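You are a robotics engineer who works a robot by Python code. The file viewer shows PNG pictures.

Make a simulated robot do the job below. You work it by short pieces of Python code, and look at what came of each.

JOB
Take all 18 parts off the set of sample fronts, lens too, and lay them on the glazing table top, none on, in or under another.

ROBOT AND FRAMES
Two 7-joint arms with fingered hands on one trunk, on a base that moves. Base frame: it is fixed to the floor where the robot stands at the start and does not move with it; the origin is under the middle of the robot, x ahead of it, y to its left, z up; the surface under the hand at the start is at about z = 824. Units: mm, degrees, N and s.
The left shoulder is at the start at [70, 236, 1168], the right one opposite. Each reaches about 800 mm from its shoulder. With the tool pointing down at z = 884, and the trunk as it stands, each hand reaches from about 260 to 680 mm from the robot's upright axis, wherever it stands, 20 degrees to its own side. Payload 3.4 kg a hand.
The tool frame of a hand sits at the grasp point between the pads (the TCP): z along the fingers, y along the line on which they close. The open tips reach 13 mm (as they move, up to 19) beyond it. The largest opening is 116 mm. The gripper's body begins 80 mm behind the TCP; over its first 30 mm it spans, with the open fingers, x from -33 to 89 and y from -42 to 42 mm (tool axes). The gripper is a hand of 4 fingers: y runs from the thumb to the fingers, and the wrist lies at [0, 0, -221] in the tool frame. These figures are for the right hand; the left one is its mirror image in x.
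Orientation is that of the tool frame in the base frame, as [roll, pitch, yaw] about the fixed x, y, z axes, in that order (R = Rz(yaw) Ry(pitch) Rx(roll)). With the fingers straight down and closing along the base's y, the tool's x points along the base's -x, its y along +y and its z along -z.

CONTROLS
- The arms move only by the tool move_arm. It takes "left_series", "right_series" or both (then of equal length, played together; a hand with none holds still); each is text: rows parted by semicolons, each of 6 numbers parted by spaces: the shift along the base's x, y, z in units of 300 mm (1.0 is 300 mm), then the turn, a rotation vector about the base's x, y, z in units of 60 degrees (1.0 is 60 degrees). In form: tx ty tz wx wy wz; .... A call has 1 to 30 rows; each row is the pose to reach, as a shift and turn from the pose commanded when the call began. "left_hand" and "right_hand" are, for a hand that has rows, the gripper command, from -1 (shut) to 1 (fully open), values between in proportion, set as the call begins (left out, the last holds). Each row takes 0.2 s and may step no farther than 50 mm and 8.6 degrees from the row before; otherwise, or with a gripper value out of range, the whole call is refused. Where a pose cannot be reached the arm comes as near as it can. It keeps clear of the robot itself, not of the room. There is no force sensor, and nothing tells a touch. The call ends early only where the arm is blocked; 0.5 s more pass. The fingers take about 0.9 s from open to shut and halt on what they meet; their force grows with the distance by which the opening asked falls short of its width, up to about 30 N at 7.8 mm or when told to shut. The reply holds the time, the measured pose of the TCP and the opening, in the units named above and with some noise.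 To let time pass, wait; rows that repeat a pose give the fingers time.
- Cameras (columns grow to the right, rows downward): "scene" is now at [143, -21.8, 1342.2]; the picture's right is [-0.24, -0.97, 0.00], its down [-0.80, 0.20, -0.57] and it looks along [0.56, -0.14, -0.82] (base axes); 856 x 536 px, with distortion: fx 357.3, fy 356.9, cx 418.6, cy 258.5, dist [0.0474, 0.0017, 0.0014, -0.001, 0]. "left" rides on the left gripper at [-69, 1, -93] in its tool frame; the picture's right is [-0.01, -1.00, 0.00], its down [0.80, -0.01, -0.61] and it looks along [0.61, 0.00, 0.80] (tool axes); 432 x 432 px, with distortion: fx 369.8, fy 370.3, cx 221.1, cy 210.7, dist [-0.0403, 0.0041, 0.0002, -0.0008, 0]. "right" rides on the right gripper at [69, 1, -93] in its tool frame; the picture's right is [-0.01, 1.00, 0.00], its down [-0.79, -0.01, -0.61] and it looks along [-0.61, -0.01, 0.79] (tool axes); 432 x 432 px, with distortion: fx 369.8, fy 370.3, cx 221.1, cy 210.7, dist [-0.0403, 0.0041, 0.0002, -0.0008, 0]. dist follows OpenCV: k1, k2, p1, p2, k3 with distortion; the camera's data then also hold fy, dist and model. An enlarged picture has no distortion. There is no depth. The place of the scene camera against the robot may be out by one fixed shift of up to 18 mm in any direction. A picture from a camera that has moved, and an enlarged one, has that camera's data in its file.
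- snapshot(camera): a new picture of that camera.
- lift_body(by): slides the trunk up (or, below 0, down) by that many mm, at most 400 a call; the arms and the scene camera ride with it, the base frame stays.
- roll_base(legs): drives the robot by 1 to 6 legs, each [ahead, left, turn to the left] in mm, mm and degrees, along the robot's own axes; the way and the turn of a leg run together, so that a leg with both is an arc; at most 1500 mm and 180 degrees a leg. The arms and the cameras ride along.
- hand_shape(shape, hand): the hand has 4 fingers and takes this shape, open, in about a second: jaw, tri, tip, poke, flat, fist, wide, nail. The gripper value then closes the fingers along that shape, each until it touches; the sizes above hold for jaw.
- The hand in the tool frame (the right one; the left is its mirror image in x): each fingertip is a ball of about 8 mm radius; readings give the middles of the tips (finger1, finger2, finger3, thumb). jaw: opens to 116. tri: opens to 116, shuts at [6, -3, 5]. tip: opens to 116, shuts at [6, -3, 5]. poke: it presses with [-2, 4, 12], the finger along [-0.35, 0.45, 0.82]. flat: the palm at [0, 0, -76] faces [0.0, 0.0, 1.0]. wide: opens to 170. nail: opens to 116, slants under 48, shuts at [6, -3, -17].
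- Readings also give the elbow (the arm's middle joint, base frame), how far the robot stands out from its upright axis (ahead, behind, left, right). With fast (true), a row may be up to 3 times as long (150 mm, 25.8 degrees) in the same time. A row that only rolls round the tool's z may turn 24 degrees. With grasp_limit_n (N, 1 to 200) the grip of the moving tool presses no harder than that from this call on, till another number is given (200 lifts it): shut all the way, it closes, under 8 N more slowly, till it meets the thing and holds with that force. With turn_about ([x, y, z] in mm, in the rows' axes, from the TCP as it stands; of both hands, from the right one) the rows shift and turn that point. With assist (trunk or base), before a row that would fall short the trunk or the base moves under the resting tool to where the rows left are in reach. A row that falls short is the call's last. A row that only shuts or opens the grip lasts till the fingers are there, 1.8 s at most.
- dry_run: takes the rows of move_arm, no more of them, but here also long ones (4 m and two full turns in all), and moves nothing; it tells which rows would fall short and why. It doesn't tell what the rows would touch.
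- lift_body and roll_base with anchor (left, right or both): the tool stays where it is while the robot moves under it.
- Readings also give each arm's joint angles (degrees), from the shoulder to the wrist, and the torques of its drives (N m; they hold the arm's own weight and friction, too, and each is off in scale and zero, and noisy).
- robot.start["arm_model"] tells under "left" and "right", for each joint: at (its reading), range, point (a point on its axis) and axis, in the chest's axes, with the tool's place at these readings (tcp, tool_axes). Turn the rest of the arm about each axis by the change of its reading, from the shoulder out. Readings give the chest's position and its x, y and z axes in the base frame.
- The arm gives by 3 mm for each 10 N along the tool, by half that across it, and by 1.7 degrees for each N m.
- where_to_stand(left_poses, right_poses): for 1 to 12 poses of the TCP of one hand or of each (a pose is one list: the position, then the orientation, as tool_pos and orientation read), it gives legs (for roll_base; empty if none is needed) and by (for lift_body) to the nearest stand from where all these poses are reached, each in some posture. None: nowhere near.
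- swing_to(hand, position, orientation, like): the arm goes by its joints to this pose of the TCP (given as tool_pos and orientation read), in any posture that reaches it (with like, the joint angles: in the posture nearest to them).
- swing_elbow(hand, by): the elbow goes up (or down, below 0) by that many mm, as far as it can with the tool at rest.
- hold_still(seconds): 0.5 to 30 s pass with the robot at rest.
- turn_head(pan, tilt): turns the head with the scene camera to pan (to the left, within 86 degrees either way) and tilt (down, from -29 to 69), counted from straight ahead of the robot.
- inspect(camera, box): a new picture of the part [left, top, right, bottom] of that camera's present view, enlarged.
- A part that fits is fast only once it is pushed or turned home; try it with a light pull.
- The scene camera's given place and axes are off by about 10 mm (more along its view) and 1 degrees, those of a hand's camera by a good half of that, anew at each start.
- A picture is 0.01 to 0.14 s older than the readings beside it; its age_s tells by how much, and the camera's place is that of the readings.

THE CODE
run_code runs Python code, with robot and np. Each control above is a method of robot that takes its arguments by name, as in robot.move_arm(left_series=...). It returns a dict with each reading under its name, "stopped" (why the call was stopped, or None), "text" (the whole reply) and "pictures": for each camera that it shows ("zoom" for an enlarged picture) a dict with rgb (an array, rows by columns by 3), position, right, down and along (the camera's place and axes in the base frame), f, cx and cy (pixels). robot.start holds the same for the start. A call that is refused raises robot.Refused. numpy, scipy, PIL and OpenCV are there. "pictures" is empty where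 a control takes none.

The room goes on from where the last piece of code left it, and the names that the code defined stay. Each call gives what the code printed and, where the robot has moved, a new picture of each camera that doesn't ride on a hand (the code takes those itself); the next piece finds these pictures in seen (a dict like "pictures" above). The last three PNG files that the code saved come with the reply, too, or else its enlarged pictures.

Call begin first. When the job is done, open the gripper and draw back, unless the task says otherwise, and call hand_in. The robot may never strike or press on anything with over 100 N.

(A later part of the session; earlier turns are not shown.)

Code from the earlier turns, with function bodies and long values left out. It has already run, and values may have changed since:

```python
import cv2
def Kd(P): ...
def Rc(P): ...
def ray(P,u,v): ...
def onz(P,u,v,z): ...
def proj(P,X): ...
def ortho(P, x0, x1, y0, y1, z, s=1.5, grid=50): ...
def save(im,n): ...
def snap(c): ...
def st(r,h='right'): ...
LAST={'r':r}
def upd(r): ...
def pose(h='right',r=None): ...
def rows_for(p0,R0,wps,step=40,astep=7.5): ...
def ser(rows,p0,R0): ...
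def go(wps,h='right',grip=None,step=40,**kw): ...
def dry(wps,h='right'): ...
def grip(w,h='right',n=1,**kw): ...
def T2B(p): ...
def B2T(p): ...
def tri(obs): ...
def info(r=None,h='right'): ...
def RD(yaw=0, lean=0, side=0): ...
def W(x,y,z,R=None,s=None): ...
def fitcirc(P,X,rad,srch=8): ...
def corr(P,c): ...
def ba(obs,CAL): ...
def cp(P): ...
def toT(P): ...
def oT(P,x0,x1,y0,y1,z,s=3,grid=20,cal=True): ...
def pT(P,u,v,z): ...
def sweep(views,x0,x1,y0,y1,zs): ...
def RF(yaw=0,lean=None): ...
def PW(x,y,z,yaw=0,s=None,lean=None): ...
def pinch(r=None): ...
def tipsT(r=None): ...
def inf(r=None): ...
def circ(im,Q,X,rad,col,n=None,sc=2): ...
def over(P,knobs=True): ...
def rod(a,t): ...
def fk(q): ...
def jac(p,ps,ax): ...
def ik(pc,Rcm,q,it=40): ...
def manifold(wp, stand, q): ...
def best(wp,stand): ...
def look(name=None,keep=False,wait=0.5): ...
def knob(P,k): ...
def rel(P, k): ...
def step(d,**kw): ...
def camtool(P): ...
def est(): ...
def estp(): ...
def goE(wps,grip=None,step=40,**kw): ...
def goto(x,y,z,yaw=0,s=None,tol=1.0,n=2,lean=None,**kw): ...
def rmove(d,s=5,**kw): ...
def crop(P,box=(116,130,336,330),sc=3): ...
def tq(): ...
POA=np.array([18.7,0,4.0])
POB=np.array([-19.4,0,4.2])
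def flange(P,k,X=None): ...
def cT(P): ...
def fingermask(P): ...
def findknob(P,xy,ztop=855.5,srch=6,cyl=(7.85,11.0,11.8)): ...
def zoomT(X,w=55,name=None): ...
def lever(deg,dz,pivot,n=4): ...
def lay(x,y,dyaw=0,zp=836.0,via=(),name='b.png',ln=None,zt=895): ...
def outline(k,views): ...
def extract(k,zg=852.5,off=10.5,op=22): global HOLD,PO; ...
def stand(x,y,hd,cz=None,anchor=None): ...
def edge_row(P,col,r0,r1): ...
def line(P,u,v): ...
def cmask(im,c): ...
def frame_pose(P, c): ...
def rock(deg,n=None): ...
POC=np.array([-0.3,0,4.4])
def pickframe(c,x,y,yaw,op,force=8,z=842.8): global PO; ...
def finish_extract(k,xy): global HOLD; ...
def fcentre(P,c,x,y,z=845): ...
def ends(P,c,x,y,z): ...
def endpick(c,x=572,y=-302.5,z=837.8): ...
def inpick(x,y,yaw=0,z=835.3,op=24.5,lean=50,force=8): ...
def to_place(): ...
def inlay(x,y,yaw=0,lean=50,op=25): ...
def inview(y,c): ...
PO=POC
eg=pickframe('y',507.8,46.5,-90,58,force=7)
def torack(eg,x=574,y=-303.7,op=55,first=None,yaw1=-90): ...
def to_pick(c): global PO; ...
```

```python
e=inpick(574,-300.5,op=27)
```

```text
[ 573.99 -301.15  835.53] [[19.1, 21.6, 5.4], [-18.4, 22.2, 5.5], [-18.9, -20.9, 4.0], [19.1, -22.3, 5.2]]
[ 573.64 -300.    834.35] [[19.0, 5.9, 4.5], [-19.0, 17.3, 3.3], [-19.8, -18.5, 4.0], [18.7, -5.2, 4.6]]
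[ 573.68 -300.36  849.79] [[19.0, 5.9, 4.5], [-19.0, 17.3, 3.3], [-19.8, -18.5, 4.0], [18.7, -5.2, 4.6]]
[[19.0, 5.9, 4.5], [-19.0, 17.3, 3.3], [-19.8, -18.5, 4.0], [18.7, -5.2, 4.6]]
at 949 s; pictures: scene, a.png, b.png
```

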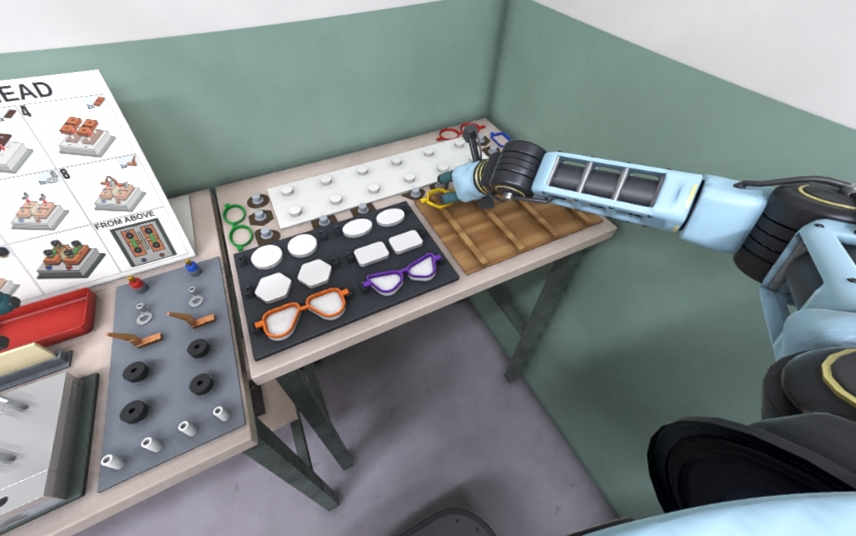

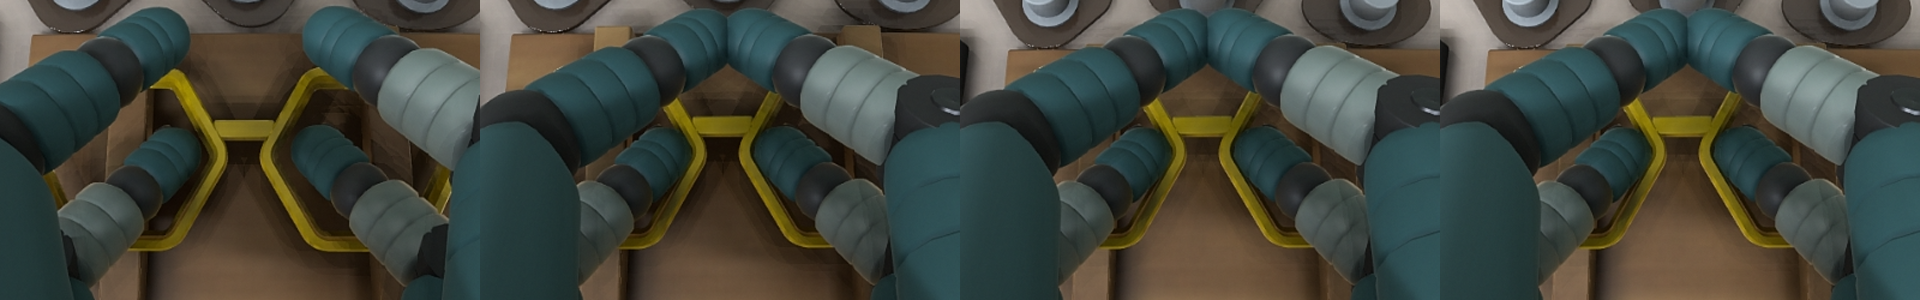

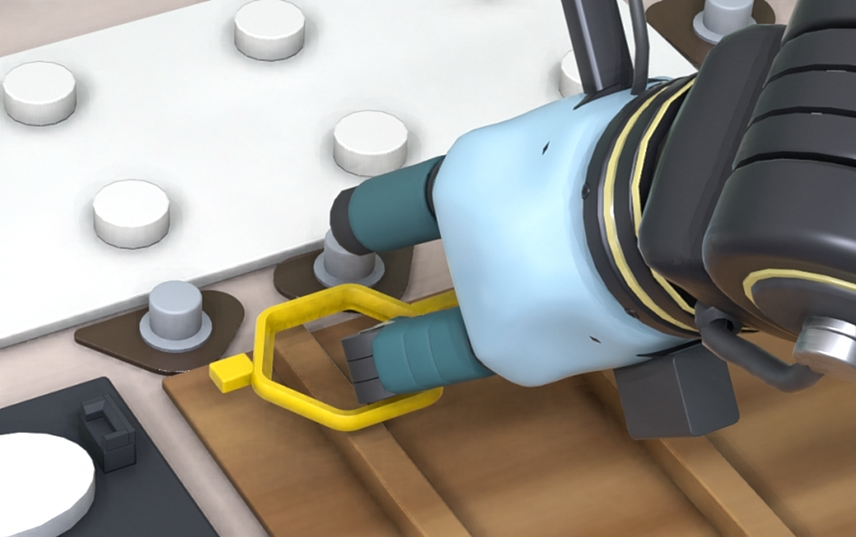

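```python
to_place()
r=goE([PW(770,-250,900,0,lean=50)],step=22); inf()
r=goE([PW(800,-289,880,0,lean=50)],step=22); inf(); print(LAST['r']['right_fingertips'])
C=inlay(819,-289,op=30)
```

```text
pinch [ 519.3 -200.8  928.8] roll,lean,yaw [ 0.  50.  -9.9] w 6.0 elb [ 176. -413. 1066.] outR 524.0 q [65.8, 58.2, -69.7, 118.9, -148.1, 76.8, -18.8] cz 1125.1
stand [  32.23   21.07 1125.2 ] 11.907935821478926
stand [  91.17   -0.81 1126.  ] 16.91977034357294
pinch [705.  -65.  927.8] roll,lean,yaw [ 0.  49.9  7. ] w 6.0 elb [ 434. -370. 1065.] outR 524.0 q [65.9, 58.1, -69.7, 118.8, -148.0, 76.9, -18.8] cz 1126.0
pinch [ 770.6 -251.3  900.2] roll,lean,yaw [ 0.3 50.   0. ] w 6.0 elb [ 370. -436. 1096.] outR 565.0 q [58.8, 79.3, -66.9, 106.5, -139.4, 51.5, -29.7] cz 1125.3
pinch [ 799.5 -288.3  880.6] roll,lean,yaw [-0.3 50.1  0.2] w 6.0 elb [ 372. -437. 1092.] outR 559.0 q [57.5, 77.6, -67.4, 96.0, -136.7, 44.1, -36.1] cz 1125.3
[[19.0, 5.9, 4.5], [-19.0, 17.3, 3.3], [-18.7, -16.9, 3.4], [18.7, -5.2, 4.6]]
[ 818.61 -288.11  840.32]
[ 819.61 -287.76  831.56]
[ 819.5  -287.75  831.66] [[18.8, 23.6, 4.8], [-18.8, 24.2, 4.2], [-18.7, -21.9, 4.0], [19.3, -22.6, 4.4]]
at 976 s; pictures: scene, a.png
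```

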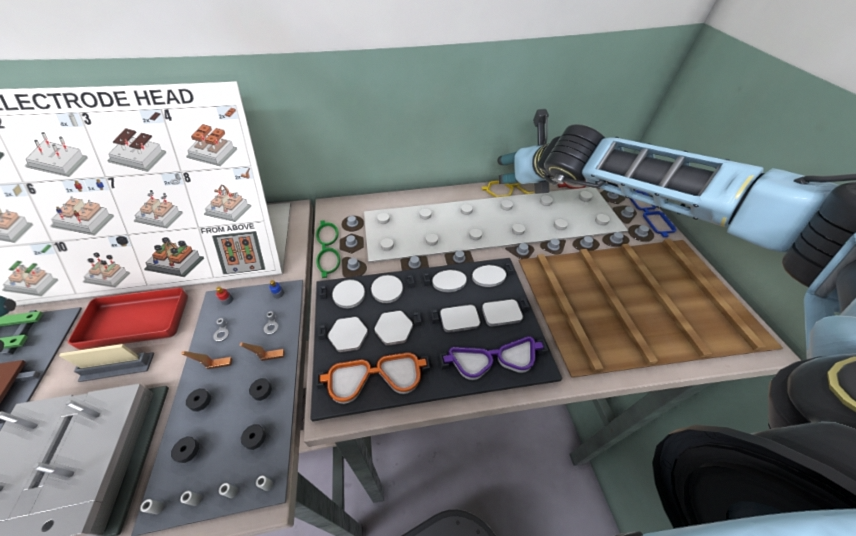

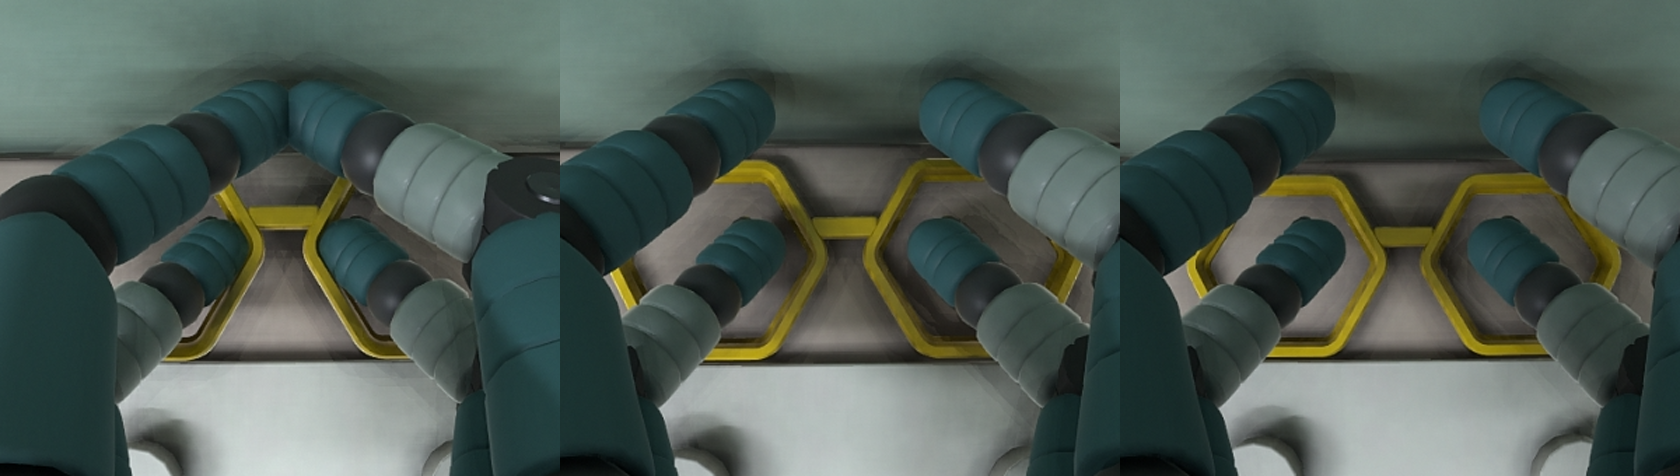

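```python
inview(-289,'y')
r=goE([PW(740,-230,930,0,lean=30),PW(660,-80,930,20,lean=10)],grip=55/58-1); inf()
PO=POC
r=goE([PW(520,30,905,90,lean=0)]); inf()
goto(437.5,45.7,880,90,lean=0,s=20,n=1); inf(); P=look()
X,Y,im=fcentre(P,'o',434,45.7); print(X.min(),X.max(),Y.min(),Y.max())
save(oT(P,395,480,-35,125,845,5,10),'a.png')
```

```text
(array([ 827.14, -218.1 ]), array([ 827.33, -358.9 ]), np.float64(792.8), np.float64(845.8))
pinch [657.7 -79.4 930.5] roll,lean,yaw [ 0.2 10.2 20. ] w 54.8 elb [ 466. -330. 1086.] outR 499.0 q [73.6, 48.6, -63.9, 95.8, -106.2, 96.4, -50.8] cz 1130.9
pinch [519.   29.5 904.6] roll,lean,yaw [ 0.2  0.1 90.1] w 54.8 elb [ 483. -271. 1072.] outR 438.0 q [73.7, 35.1, -72.0, 110.6, -99.6, 102.3, -90.8] cz 1129.9
pinch [436.6  46.6 881. ] roll,lean,yaw [-0.2 -0.3 90. ] w 54.8 elb [ 483. -248. 1053.] outR 415.0 q [70.2, 30.8, -76.3, 122.2, -103.1, 101.8, -75.1] cz 1129.9
407.0 458.75 -24.299999999999997 97.45
at 987 s; pictures: scene, b.png, a.png
```

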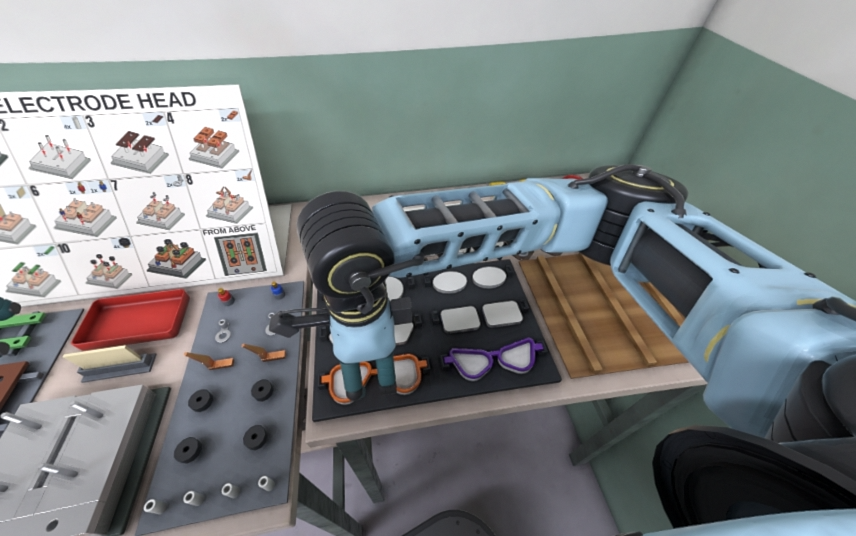

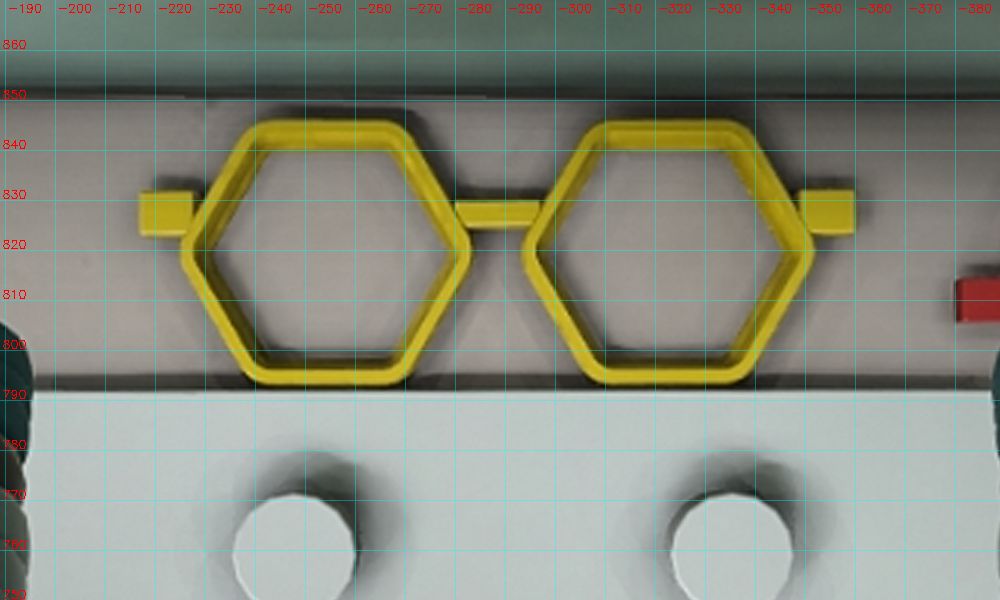

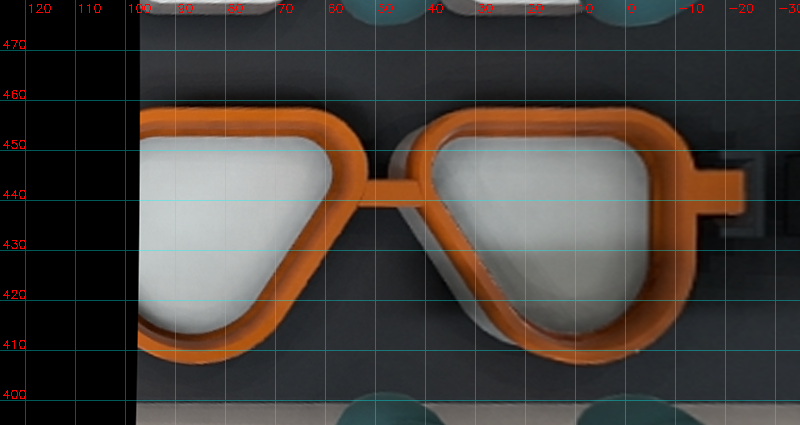

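```python
eg=pickframe('o',437.4,46.3,90,55,force=5)
```

```text
[438.65  46.83 842.67] [[19.4, 35.1, 4.1], [-19.3, 36.0, 4.6], [-18.5, -36.2, 5.2], [18.9, -34.4, 3.7]]
[438.59  46.82 842.66] [[19.5, 27.5, 4.5], [-18.6, 27.0, 3.9], [-19.6, -27.2, 5.2], [18.3, -27.5, 4.6]]
[437.65  47.42 856.56] [[19.0, 27.2, 4.3], [-18.6, 27.0, 3.9], [-18.6, -26.4, 3.7], [18.2, -26.8, 4.2]]
at 997 s; pictures: scene, a.png, b.png
```

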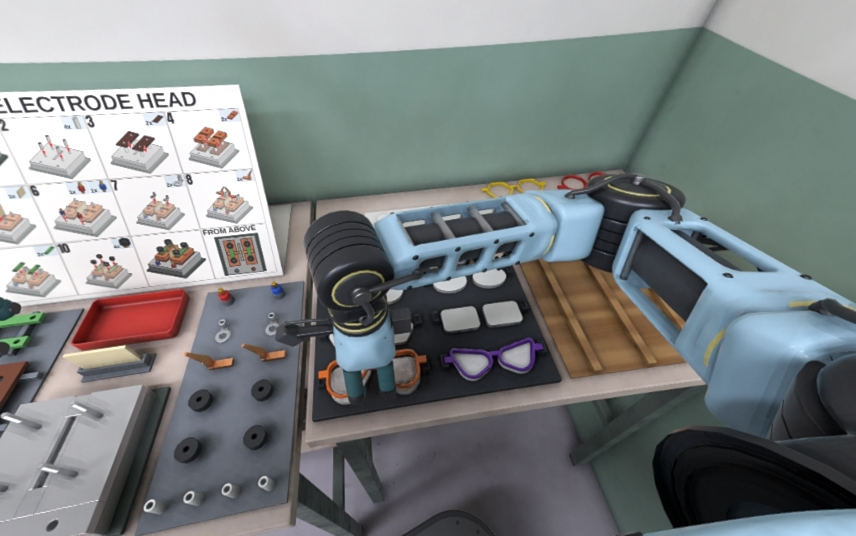

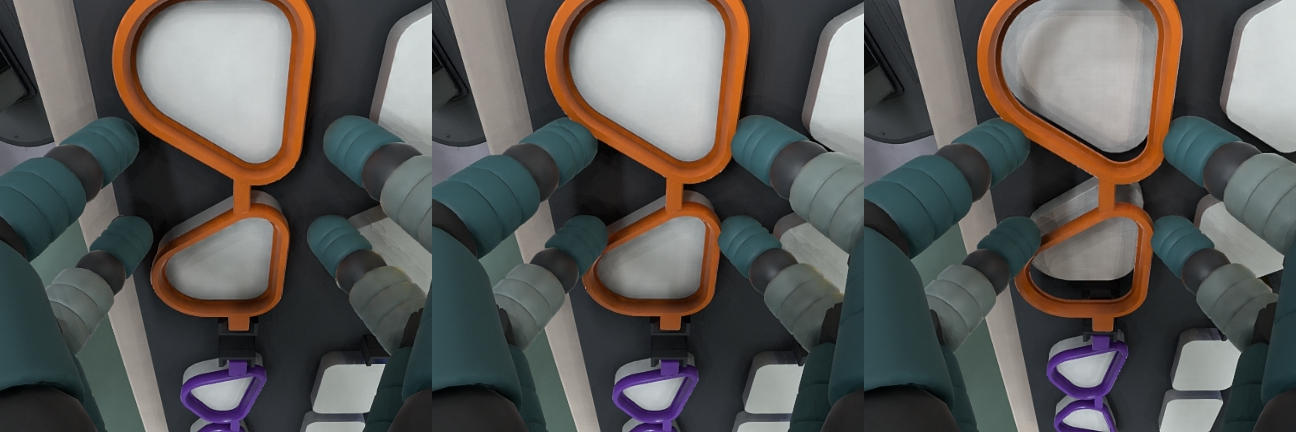

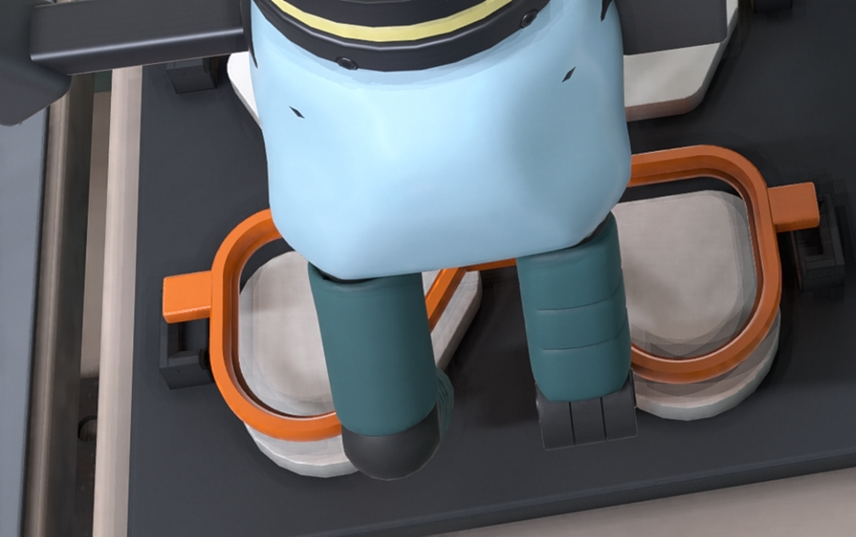

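```python
print(eg, PO)
inf()
```

```text
[438.59  46.82 842.66] [-0.3  0.   4.4]
pinch [438.5  47.7 856.1] roll,lean,yaw [ 0.3 -0.  90. ] w 39.5 elb [ 479. -252. 1043.] outR 416.0 q [68.2, 31.2, -78.6, 121.2, -105.9, 99.1, -76.3] cz 1129.9
at 997 s; pictures: none, as the robot has not moved
```

```python
P=look('a.png'); Ps=snap('scene'); save(cv2.resize(Ps['rgb'],None,fx=2,fy=2,interpolation=cv2.INTER_CUBIC),'b.png'); print(LAST['r']['right_fingertips'])
print(dry([PW(437.6,47,900,90,lean=0),PW(560,20,905,40,lean=0),PW(620,-80,905,-30,lean=0),PW(640,-160,905,-90,lean=0),PW(625,-290,895,-90,lean=0),PW(572,-303.7,860,-90,lean=0),PW(572,-303.7,837.5,-90,lean=0)]))
```

```text
[[19.0, 27.2, 4.3], [-18.6, 27.0, 3.9], [-18.6, -26.4, 3.7], [18.2, -26.8, 4.2]]
every row is in reach
right fingertips at the last pose, as now bent (base frame): [[582.0, -250.0, 839.0], [576.0, -212.0, 839.0], [630.0, -205.0, 839.0], [635.0, -242.0, 839.0]]
at 997 s; pictures: scene, a.png, b.png
```

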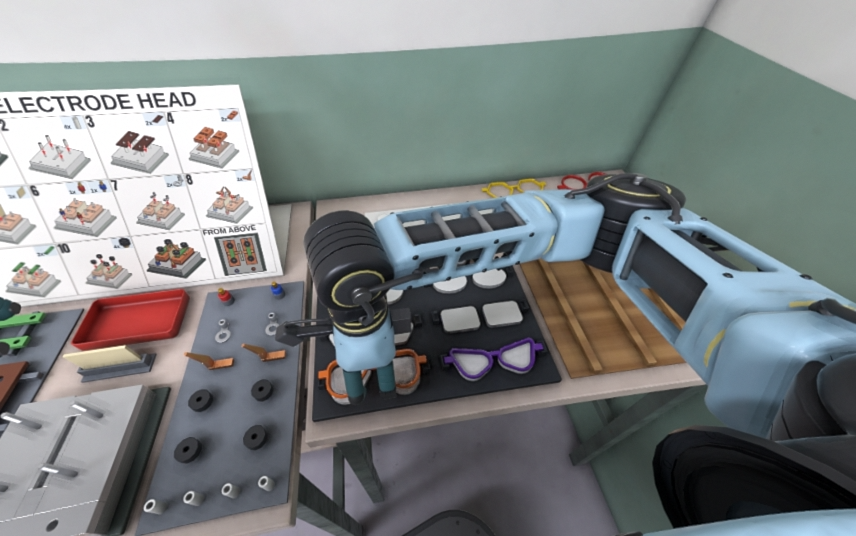

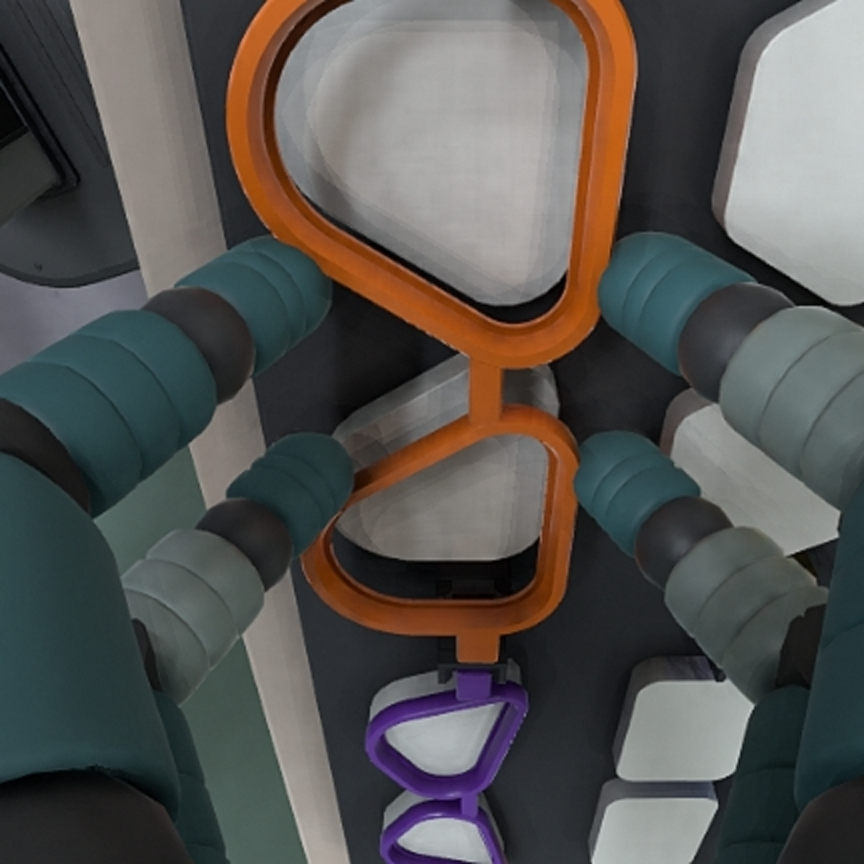

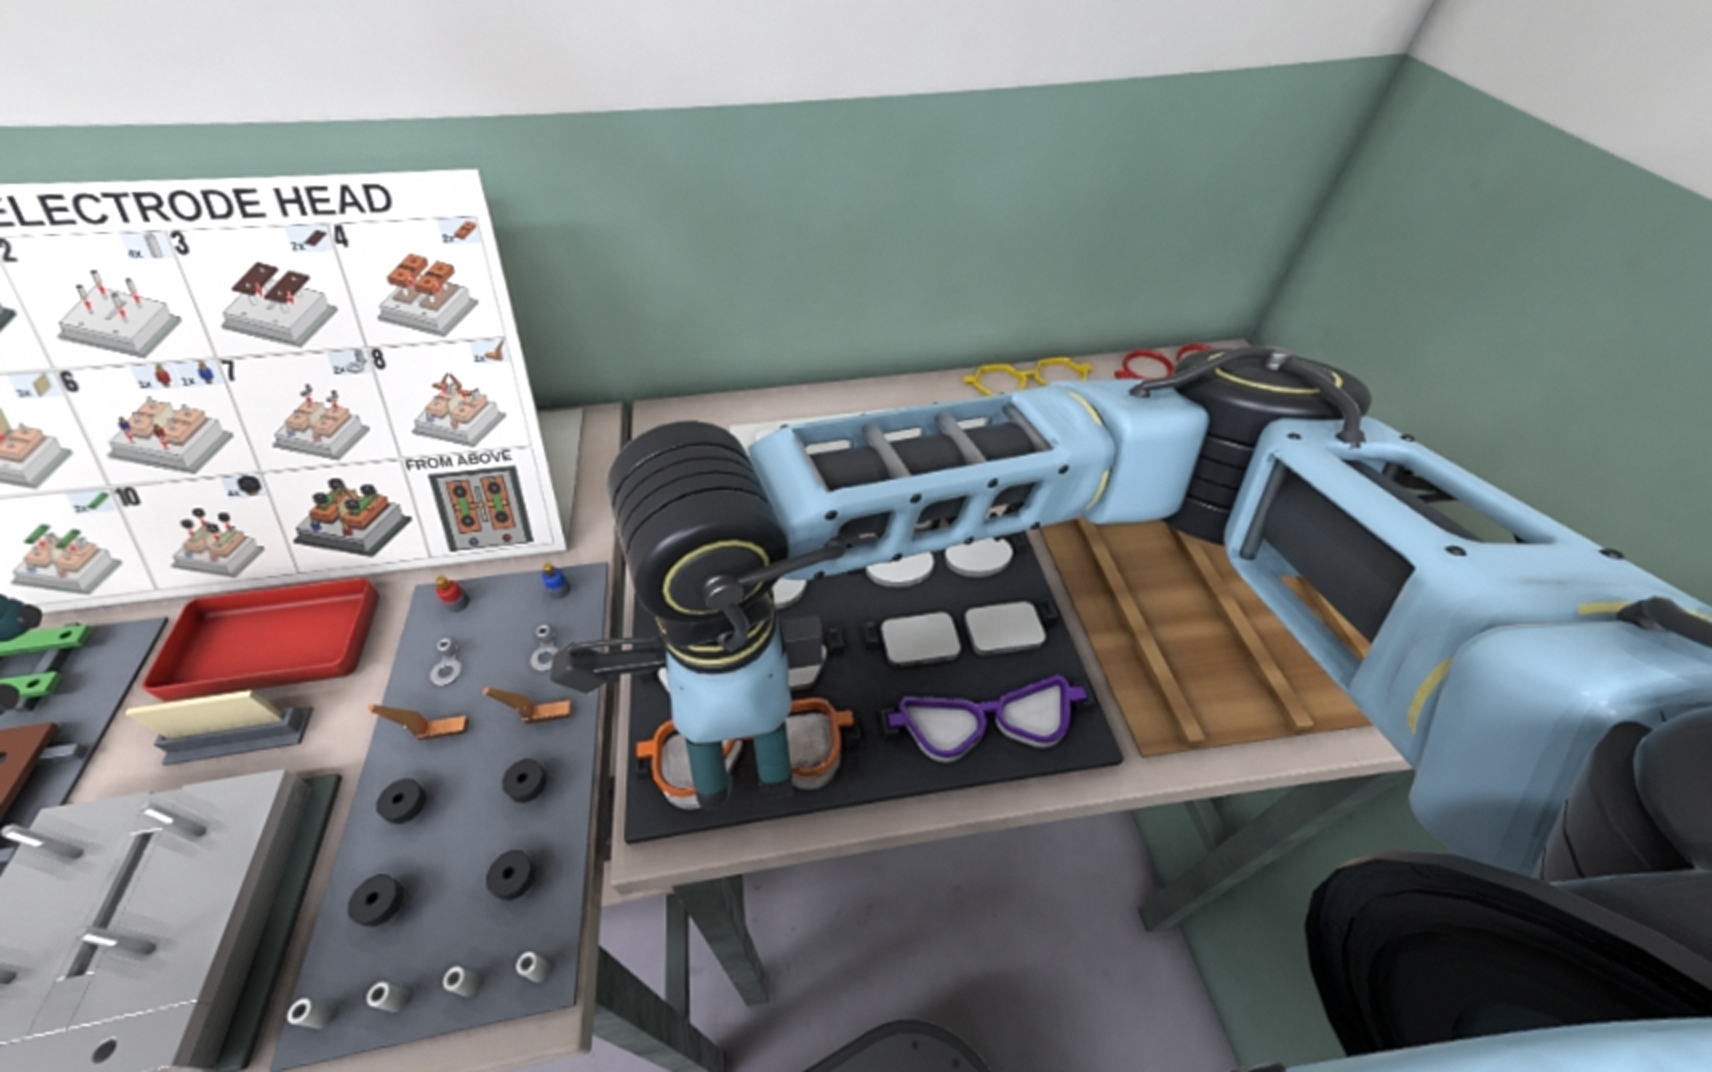

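```python
torack(eg, x=570, op=55, first=[PW(560,20,905,40,lean=0),PW(620,-80,905,-30,lean=0)])
inf()
```

```text
pinch [ 639.9 -160.9  905.9] roll,lean,yaw [ -0.3  -0.1 -89.7] w 39.5 elb [ 432. -384. 1089.] outR 536.0 q [69.5, 61.4, -64.0, 99.7, -98.2, 99.2, 52.1] cz 1130.4
pinch [ 624.9 -288.1  895.4] roll,lean,yaw [  0.2   0.2 -90. ] w 39.5 elb [ 359. -443. 1112.] outR 565.0 q [63.0, 82.1, -62.1, 102.6, -93.6, 91.7, 36.6] cz 1130.4
pinch [ 570.8 -304.   860.5] roll,lean,yaw [  0.2   0.2 -89.7] w 39.5 elb [ 317. -468. 1138.] outR 572.0 q [56.7, 94.0, -65.9, 114.8, -92.1, 80.7, 38.1] cz 1130.9
[ 570.67 -302.42  837.87]
pinch [ 569.1 -302.9  895.3] roll,lean,yaw [  0.    0.1 -90.1] w 55.3 elb [ 313. -467. 1140.] outR 572.0 q [58.5, 94.9, -61.6, 115.7, -89.1, 86.2, 38.5] cz 1130.9
at 1018 s; pictures: scene, a.png
```

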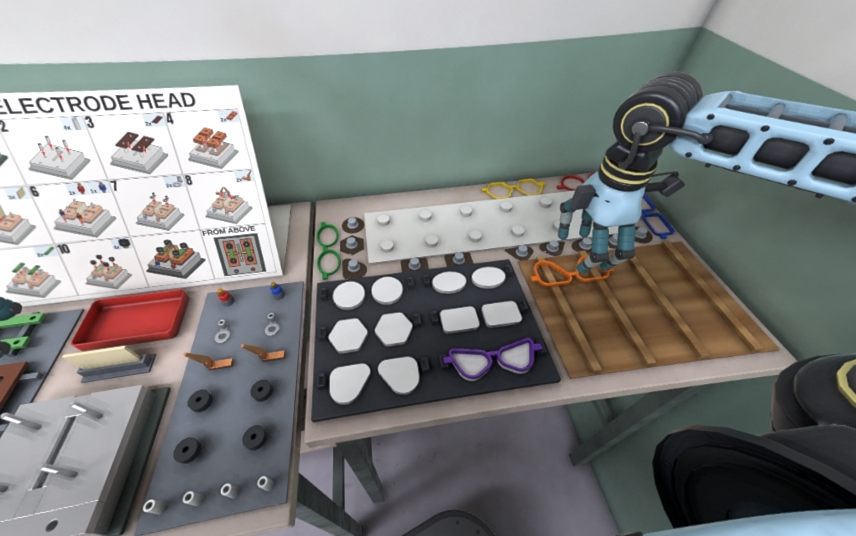

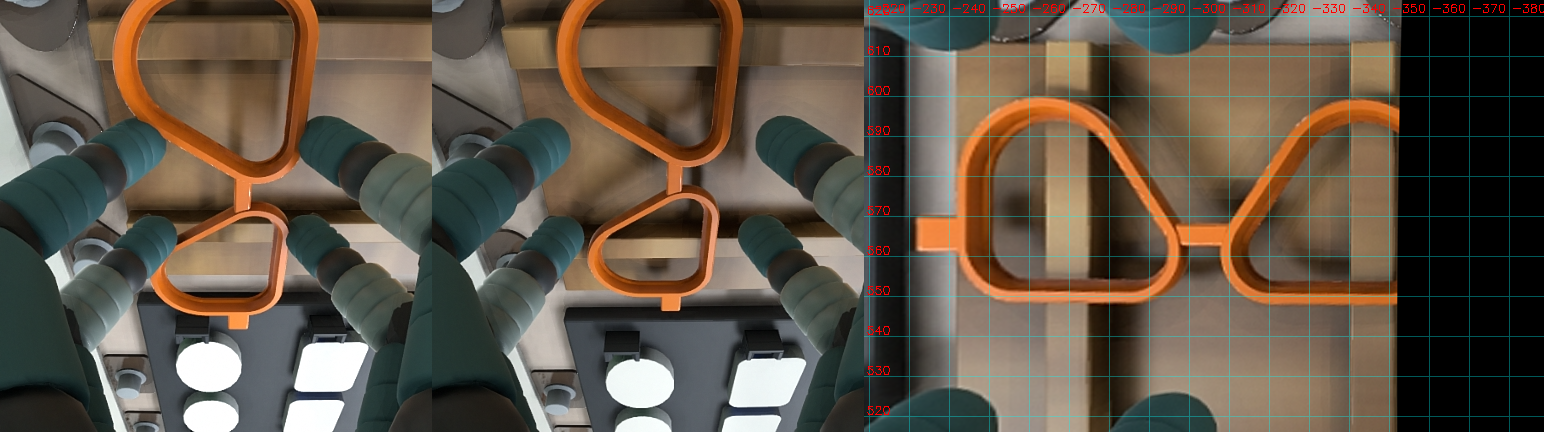

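```python
to_pick('o')
```

```text
pinch [640.1 -39.5 945. ] roll,lean,yaw [ 0.1 19.6 10.3] w 55.3 elb [ 465. -337. 1092.] outR 499.0 q [75.3, 49.9, -67.9, 111.5, -113.1, 94.7, -27.0] cz 1131.5
stand [  29.73   21.3  1130.9 ] 12.02393945815566
stand [ -49.67   40.23 1130.  ] 0.07912046940514372
pinch [ 465.  -156.8  943. ] roll,lean,yaw [-0.1 19.5 -6.5] w 55.3 elb [ 212. -386. 1090.] outR 499.0 q [75.2, 49.9, -68.0, 111.5, -113.1, 94.6, -27.0] cz 1130.0
pinch [ 528.2 -229.7  931.8] roll,lean,yaw [-0.2 35.   0.3] w 114.7 elb [ 174. -415. 1089.] outR 530.0 q [71.0, 59.3, -67.3, 105.5, -122.3, 73.2, -44.6] cz 1130.1
pinch [ 570.8 -302.2  925. ] roll,lean,yaw [ 0.5 45.9 -0.5] w 114.7 elb [ 149. -436. 1088.] outR 545.0 q [65.6, 66.3, -66.1, 99.5, -126.2, 54.3, -50.5] cz 1130.1
[ 564.83 -229.3 ] [ 564.18 -373.5 ] mid [ 564.5 -301.4] yaw -0.25737142861341195 x 545.8 600.4 573.0999999999999
at 1029 s; pictures: scene, b.png
```

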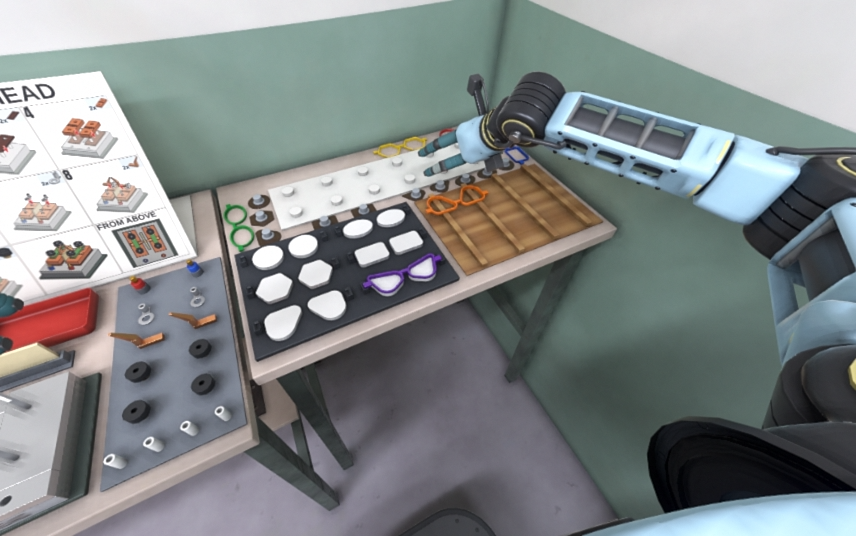

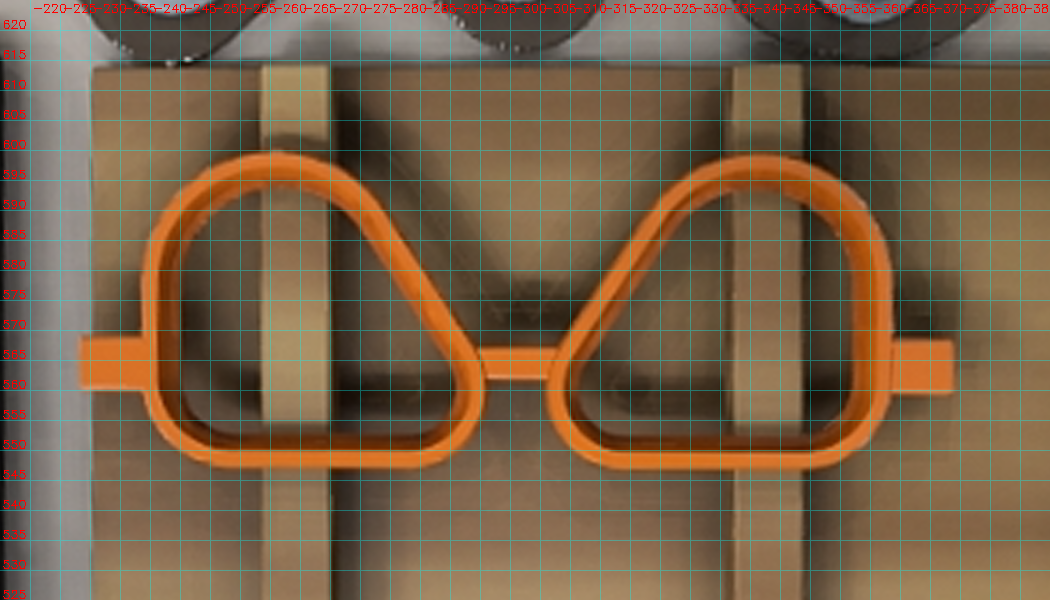

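```python
print(PO)
e_o=inpick(567.3,-303.0,0,z=835.3,op=32.5,lean=45,force=5); inf()
```

```text
[-19.4   0.    4.2]
[ 566.87 -303.9   835.59] [[18.6, 25.0, 5.0], [-18.6, 23.4, 4.9], [-19.3, -23.9, 4.9], [17.8, -25.0, 4.4]]
[ 566.67 -303.67  836.07] [[18.9, 5.3, 3.8], [-19.4, 17.0, 4.1], [-18.4, -19.2, 4.3], [18.1, -7.2, 3.8]]
[ 567.46 -303.78  849.92] [[18.8, 6.2, 4.3], [-18.4, 5.7, 4.2], [-18.6, -6.1, 3.7], [18.3, -4.3, 5.0]]
[[18.8, 6.2, 4.3], [-18.4, 5.7, 4.2], [-18.6, -6.1, 3.7], [18.3, -4.3, 5.0]]
pinch [ 566.7 -303.7  849.8] roll,lean,yaw [-0.3 45.1  0.6] w 0.2 elb [ 145. -431. 1067.] outR 540.0 q [58.0, 64.5, -68.7, 96.4, -133.4, 46.4, -47.0] cz 1130.1
at 1052 s; pictures: scene, a.png, b.png
```

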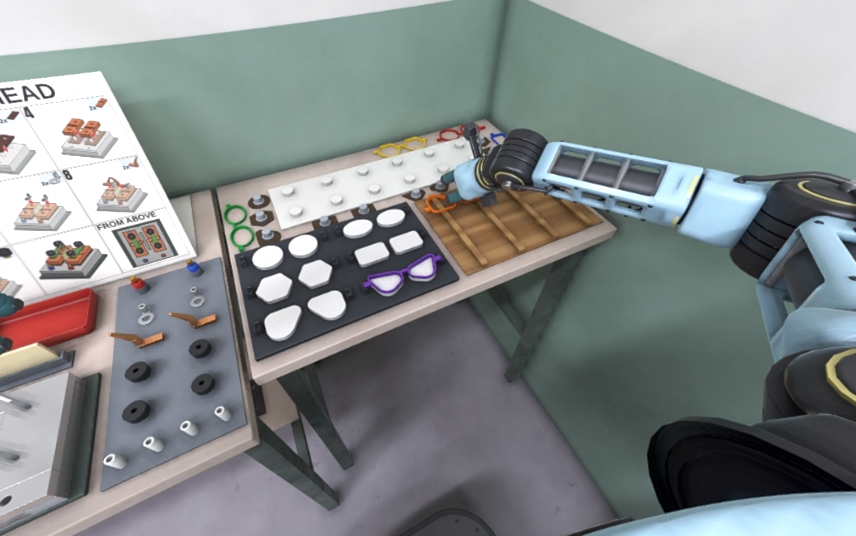

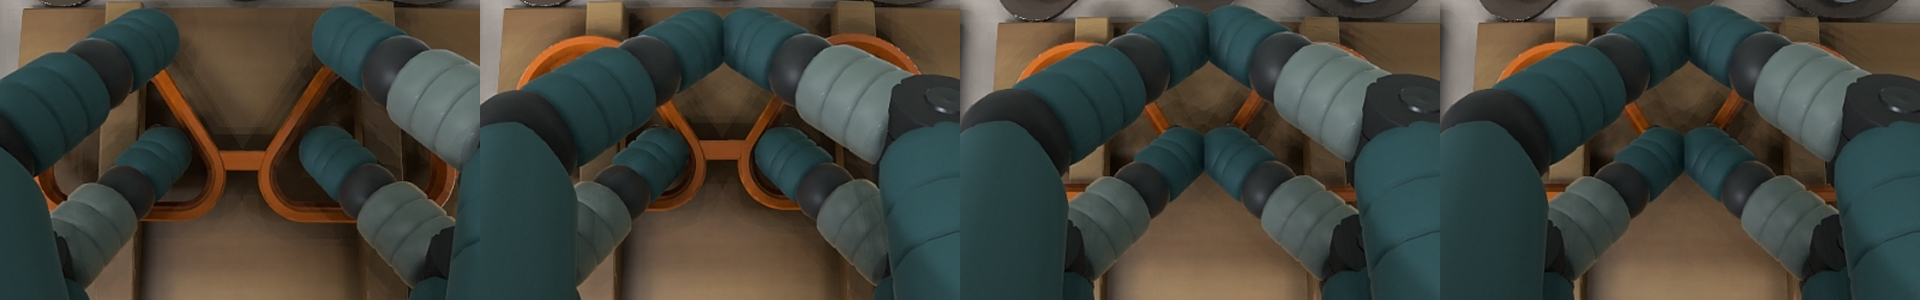

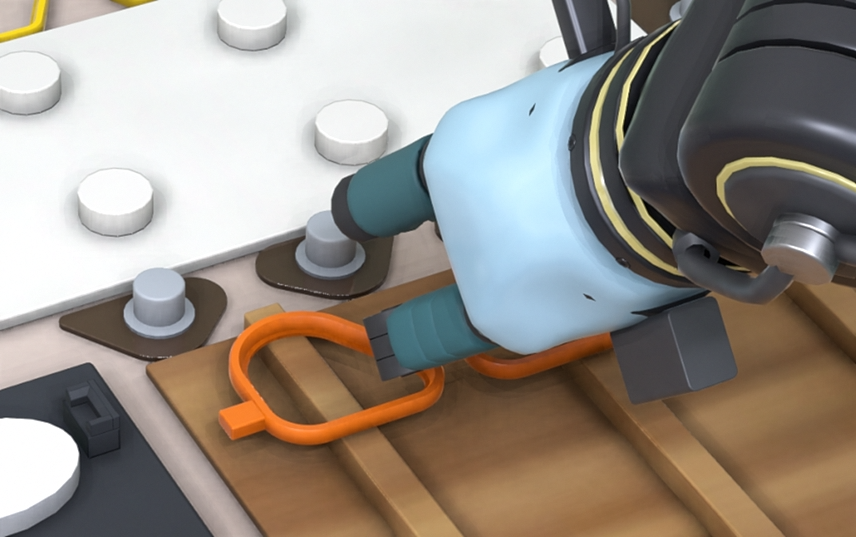

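```python
rmove([0,0,30],s=10)
r=goE([PW(570,-303,925,0,lean=40)],grip=1); inf(); P=look()
a,b,x0,x1=ends(P,'o',576,-303,840); m=(a+b)/2; yaw=np.degrees(np.arctan2(b[0]-a[0],a[1]-b[1])); print(a,b,'mid',m,'yaw',yaw,'x',x0,x1,(x0+x1)/2)
save(oT(P,525,625,-390,-215,837,6,5),'b.png')
print([j['range'] for j in robot.start['arm_model']['right']['joints']] if 'joints' in robot.start['arm_model']['right'] else robot.start['arm_model']['right'])
print(dry([PW(565,-303,880,0,lean=20),PW(565,-303,835,0,lean=20)]))
```

```text
pinch [ 571.7 -302.9  922.6] roll,lean,yaw [ 0.3 40.3 -0.2] w 114.3 elb [ 159. -428. 1092.] outR 538.0 q [68.6, 63.1, -66.8, 94.9, -120.6, 59.9, -55.4] cz 1132.5
[ 570.64 -230.5 ] [ 570.4 -373.9] mid [ 570.52 -302.2 ] yaw -0.096425591024373 x 531.2 608.8 570.0
{'at': [100.33, 41.26, -85.54, 83.87, -83.44, 101.89, 133.59], 'range': [[-66.0, 170.0], [-23.0, 147.0], [-147.0, 147.0], [2.0, 144.0], [-164.0, 164.0], [-115.0, 115.0], [-172.0, 172.0]], 'point': [[66.2, -169.3, 0.3], [66.2, -236.2, 0.3], [126.9, -290.3, 11.5], [286.5, -395.1, 43.4], [374.4, -350.6, 67.1], [520.4, -211.4, 110.5], [520.7, -211.4, 55.5]], 'axis': [[0.0, -1.0, -0.0001], [0.1825, 0.0001, -0.9832], [0.7391, -0.6595, 0.1371], [-0.2324, -0.0585, 0.9709], [0.7076, 0.6747, 0.21], [-0.6895, 0.7242, -0.0036], [0.0054, 0.0002, -1.0]], 'slides': [False, False, False, False, False, False, False], 'tcp': [521.6, -211.3, -110.9], 'tool_axes': [[-1.0, -0.0001, -0.0054], [-0.0001, 1.0, 0.0002], [0.0054, 0.0002, -1.0]]}
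every row is in reach
right fingertips at the last pose, as now bent (base frame): [[642.0, -288.0, 848.0], [607.0, -293.0, 835.0], [590.0, -162.0, 835.0], [624.0, -157.0, 849.0]]
at 1054 s; pictures: scene, b.png
```

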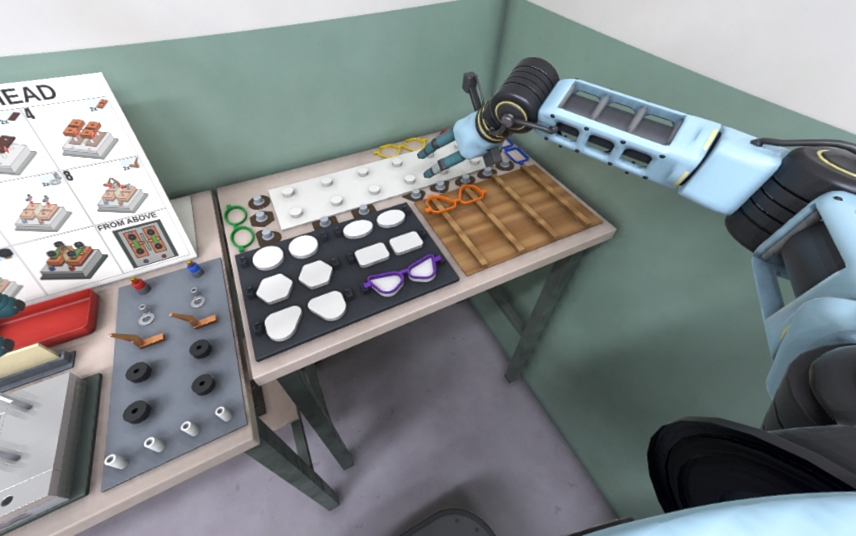

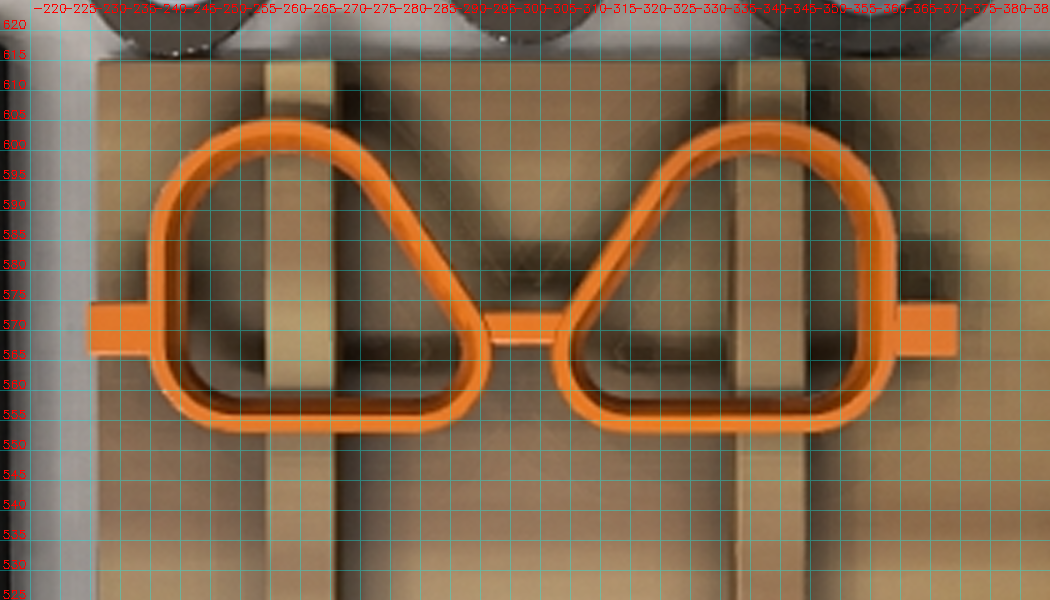

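```python
print(POA,POB,POC)
PO=POC
W=[PW(570,-280,930,0,lean=20),PW(570,-270,930,-45,lean=10),PW(570,-270,930,-90,lean=0),PW(570,-280,930,-135,lean=-10),PW(580,-300,925,-179,lean=-20),PW(584,-302,842,-180,lean=-20)]
print(dry(W))
```

```text
[18.7  0.   4. ] [-19.4   0.    4.2] [-0.3  0.   4.4]
every row is in reach
right fingertips at the last pose, as now bent (base frame): [[590.0, -161.0, 836.0], [626.0, -156.0, 849.0], [643.0, -287.0, 849.0], [608.0, -291.0, 837.0]]
at 1054 s; pictures: scene
```

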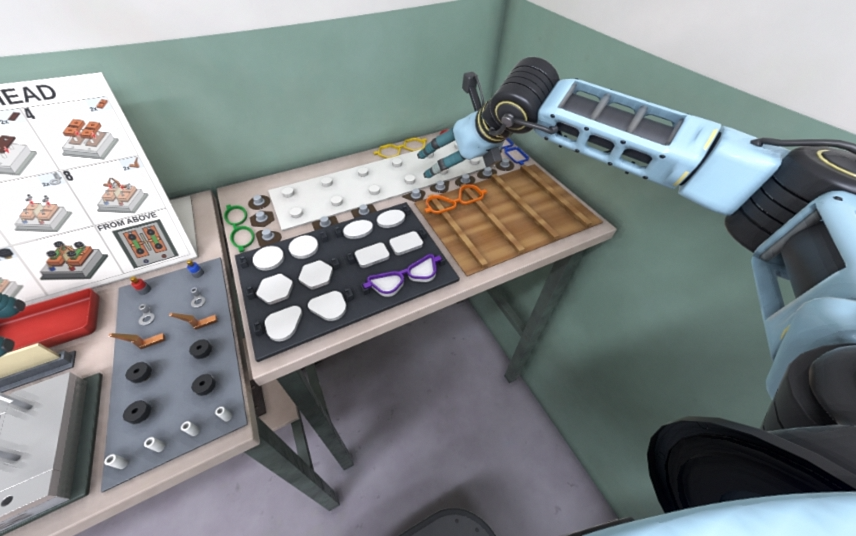

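```python
PO=POC
r=goE(W[:3],step=30,grip=0.3); inf()
assert B2T(r['right_elbow'])[1]>-470
r=goE(W[3:4]+[PW(585,-302,915,-180,lean=-20)],step=30,grip=1); inf()
PO=POA
P=look('a.png')
print(ends(P,'o',578,-303,840)); save(oT(P,525,625,-390,-215,837,6,5),'b.png')
```

```text
pinch [ 569.  -270.6  929.6] roll,lean,yaw [ -0.3  -0.1 -90. ] w 76.5 elb [ 264. -309. 1115.] outR 419.0 q [82.4, 30.0, -64.2, 45.6, -110.1, 100.6, 12.2] cz 1132.2
pinch [ 583.6 -302.4  915.3] roll,lean,yaw [   0.2  -20.1 -180. ] w 115.6 elb [ 212. -378. 1071.] outR 492.0 q [67.5, 46.7, -54.2, 73.9, -117.4, 84.1, 109.7] cz 1132.2
(array([ 569.89, -230.9 ]), array([ 569.6, -375.3]), np.float64(560.2), np.float64(606.2))
at 1062 s; pictures: scene, a.png, b.png
```

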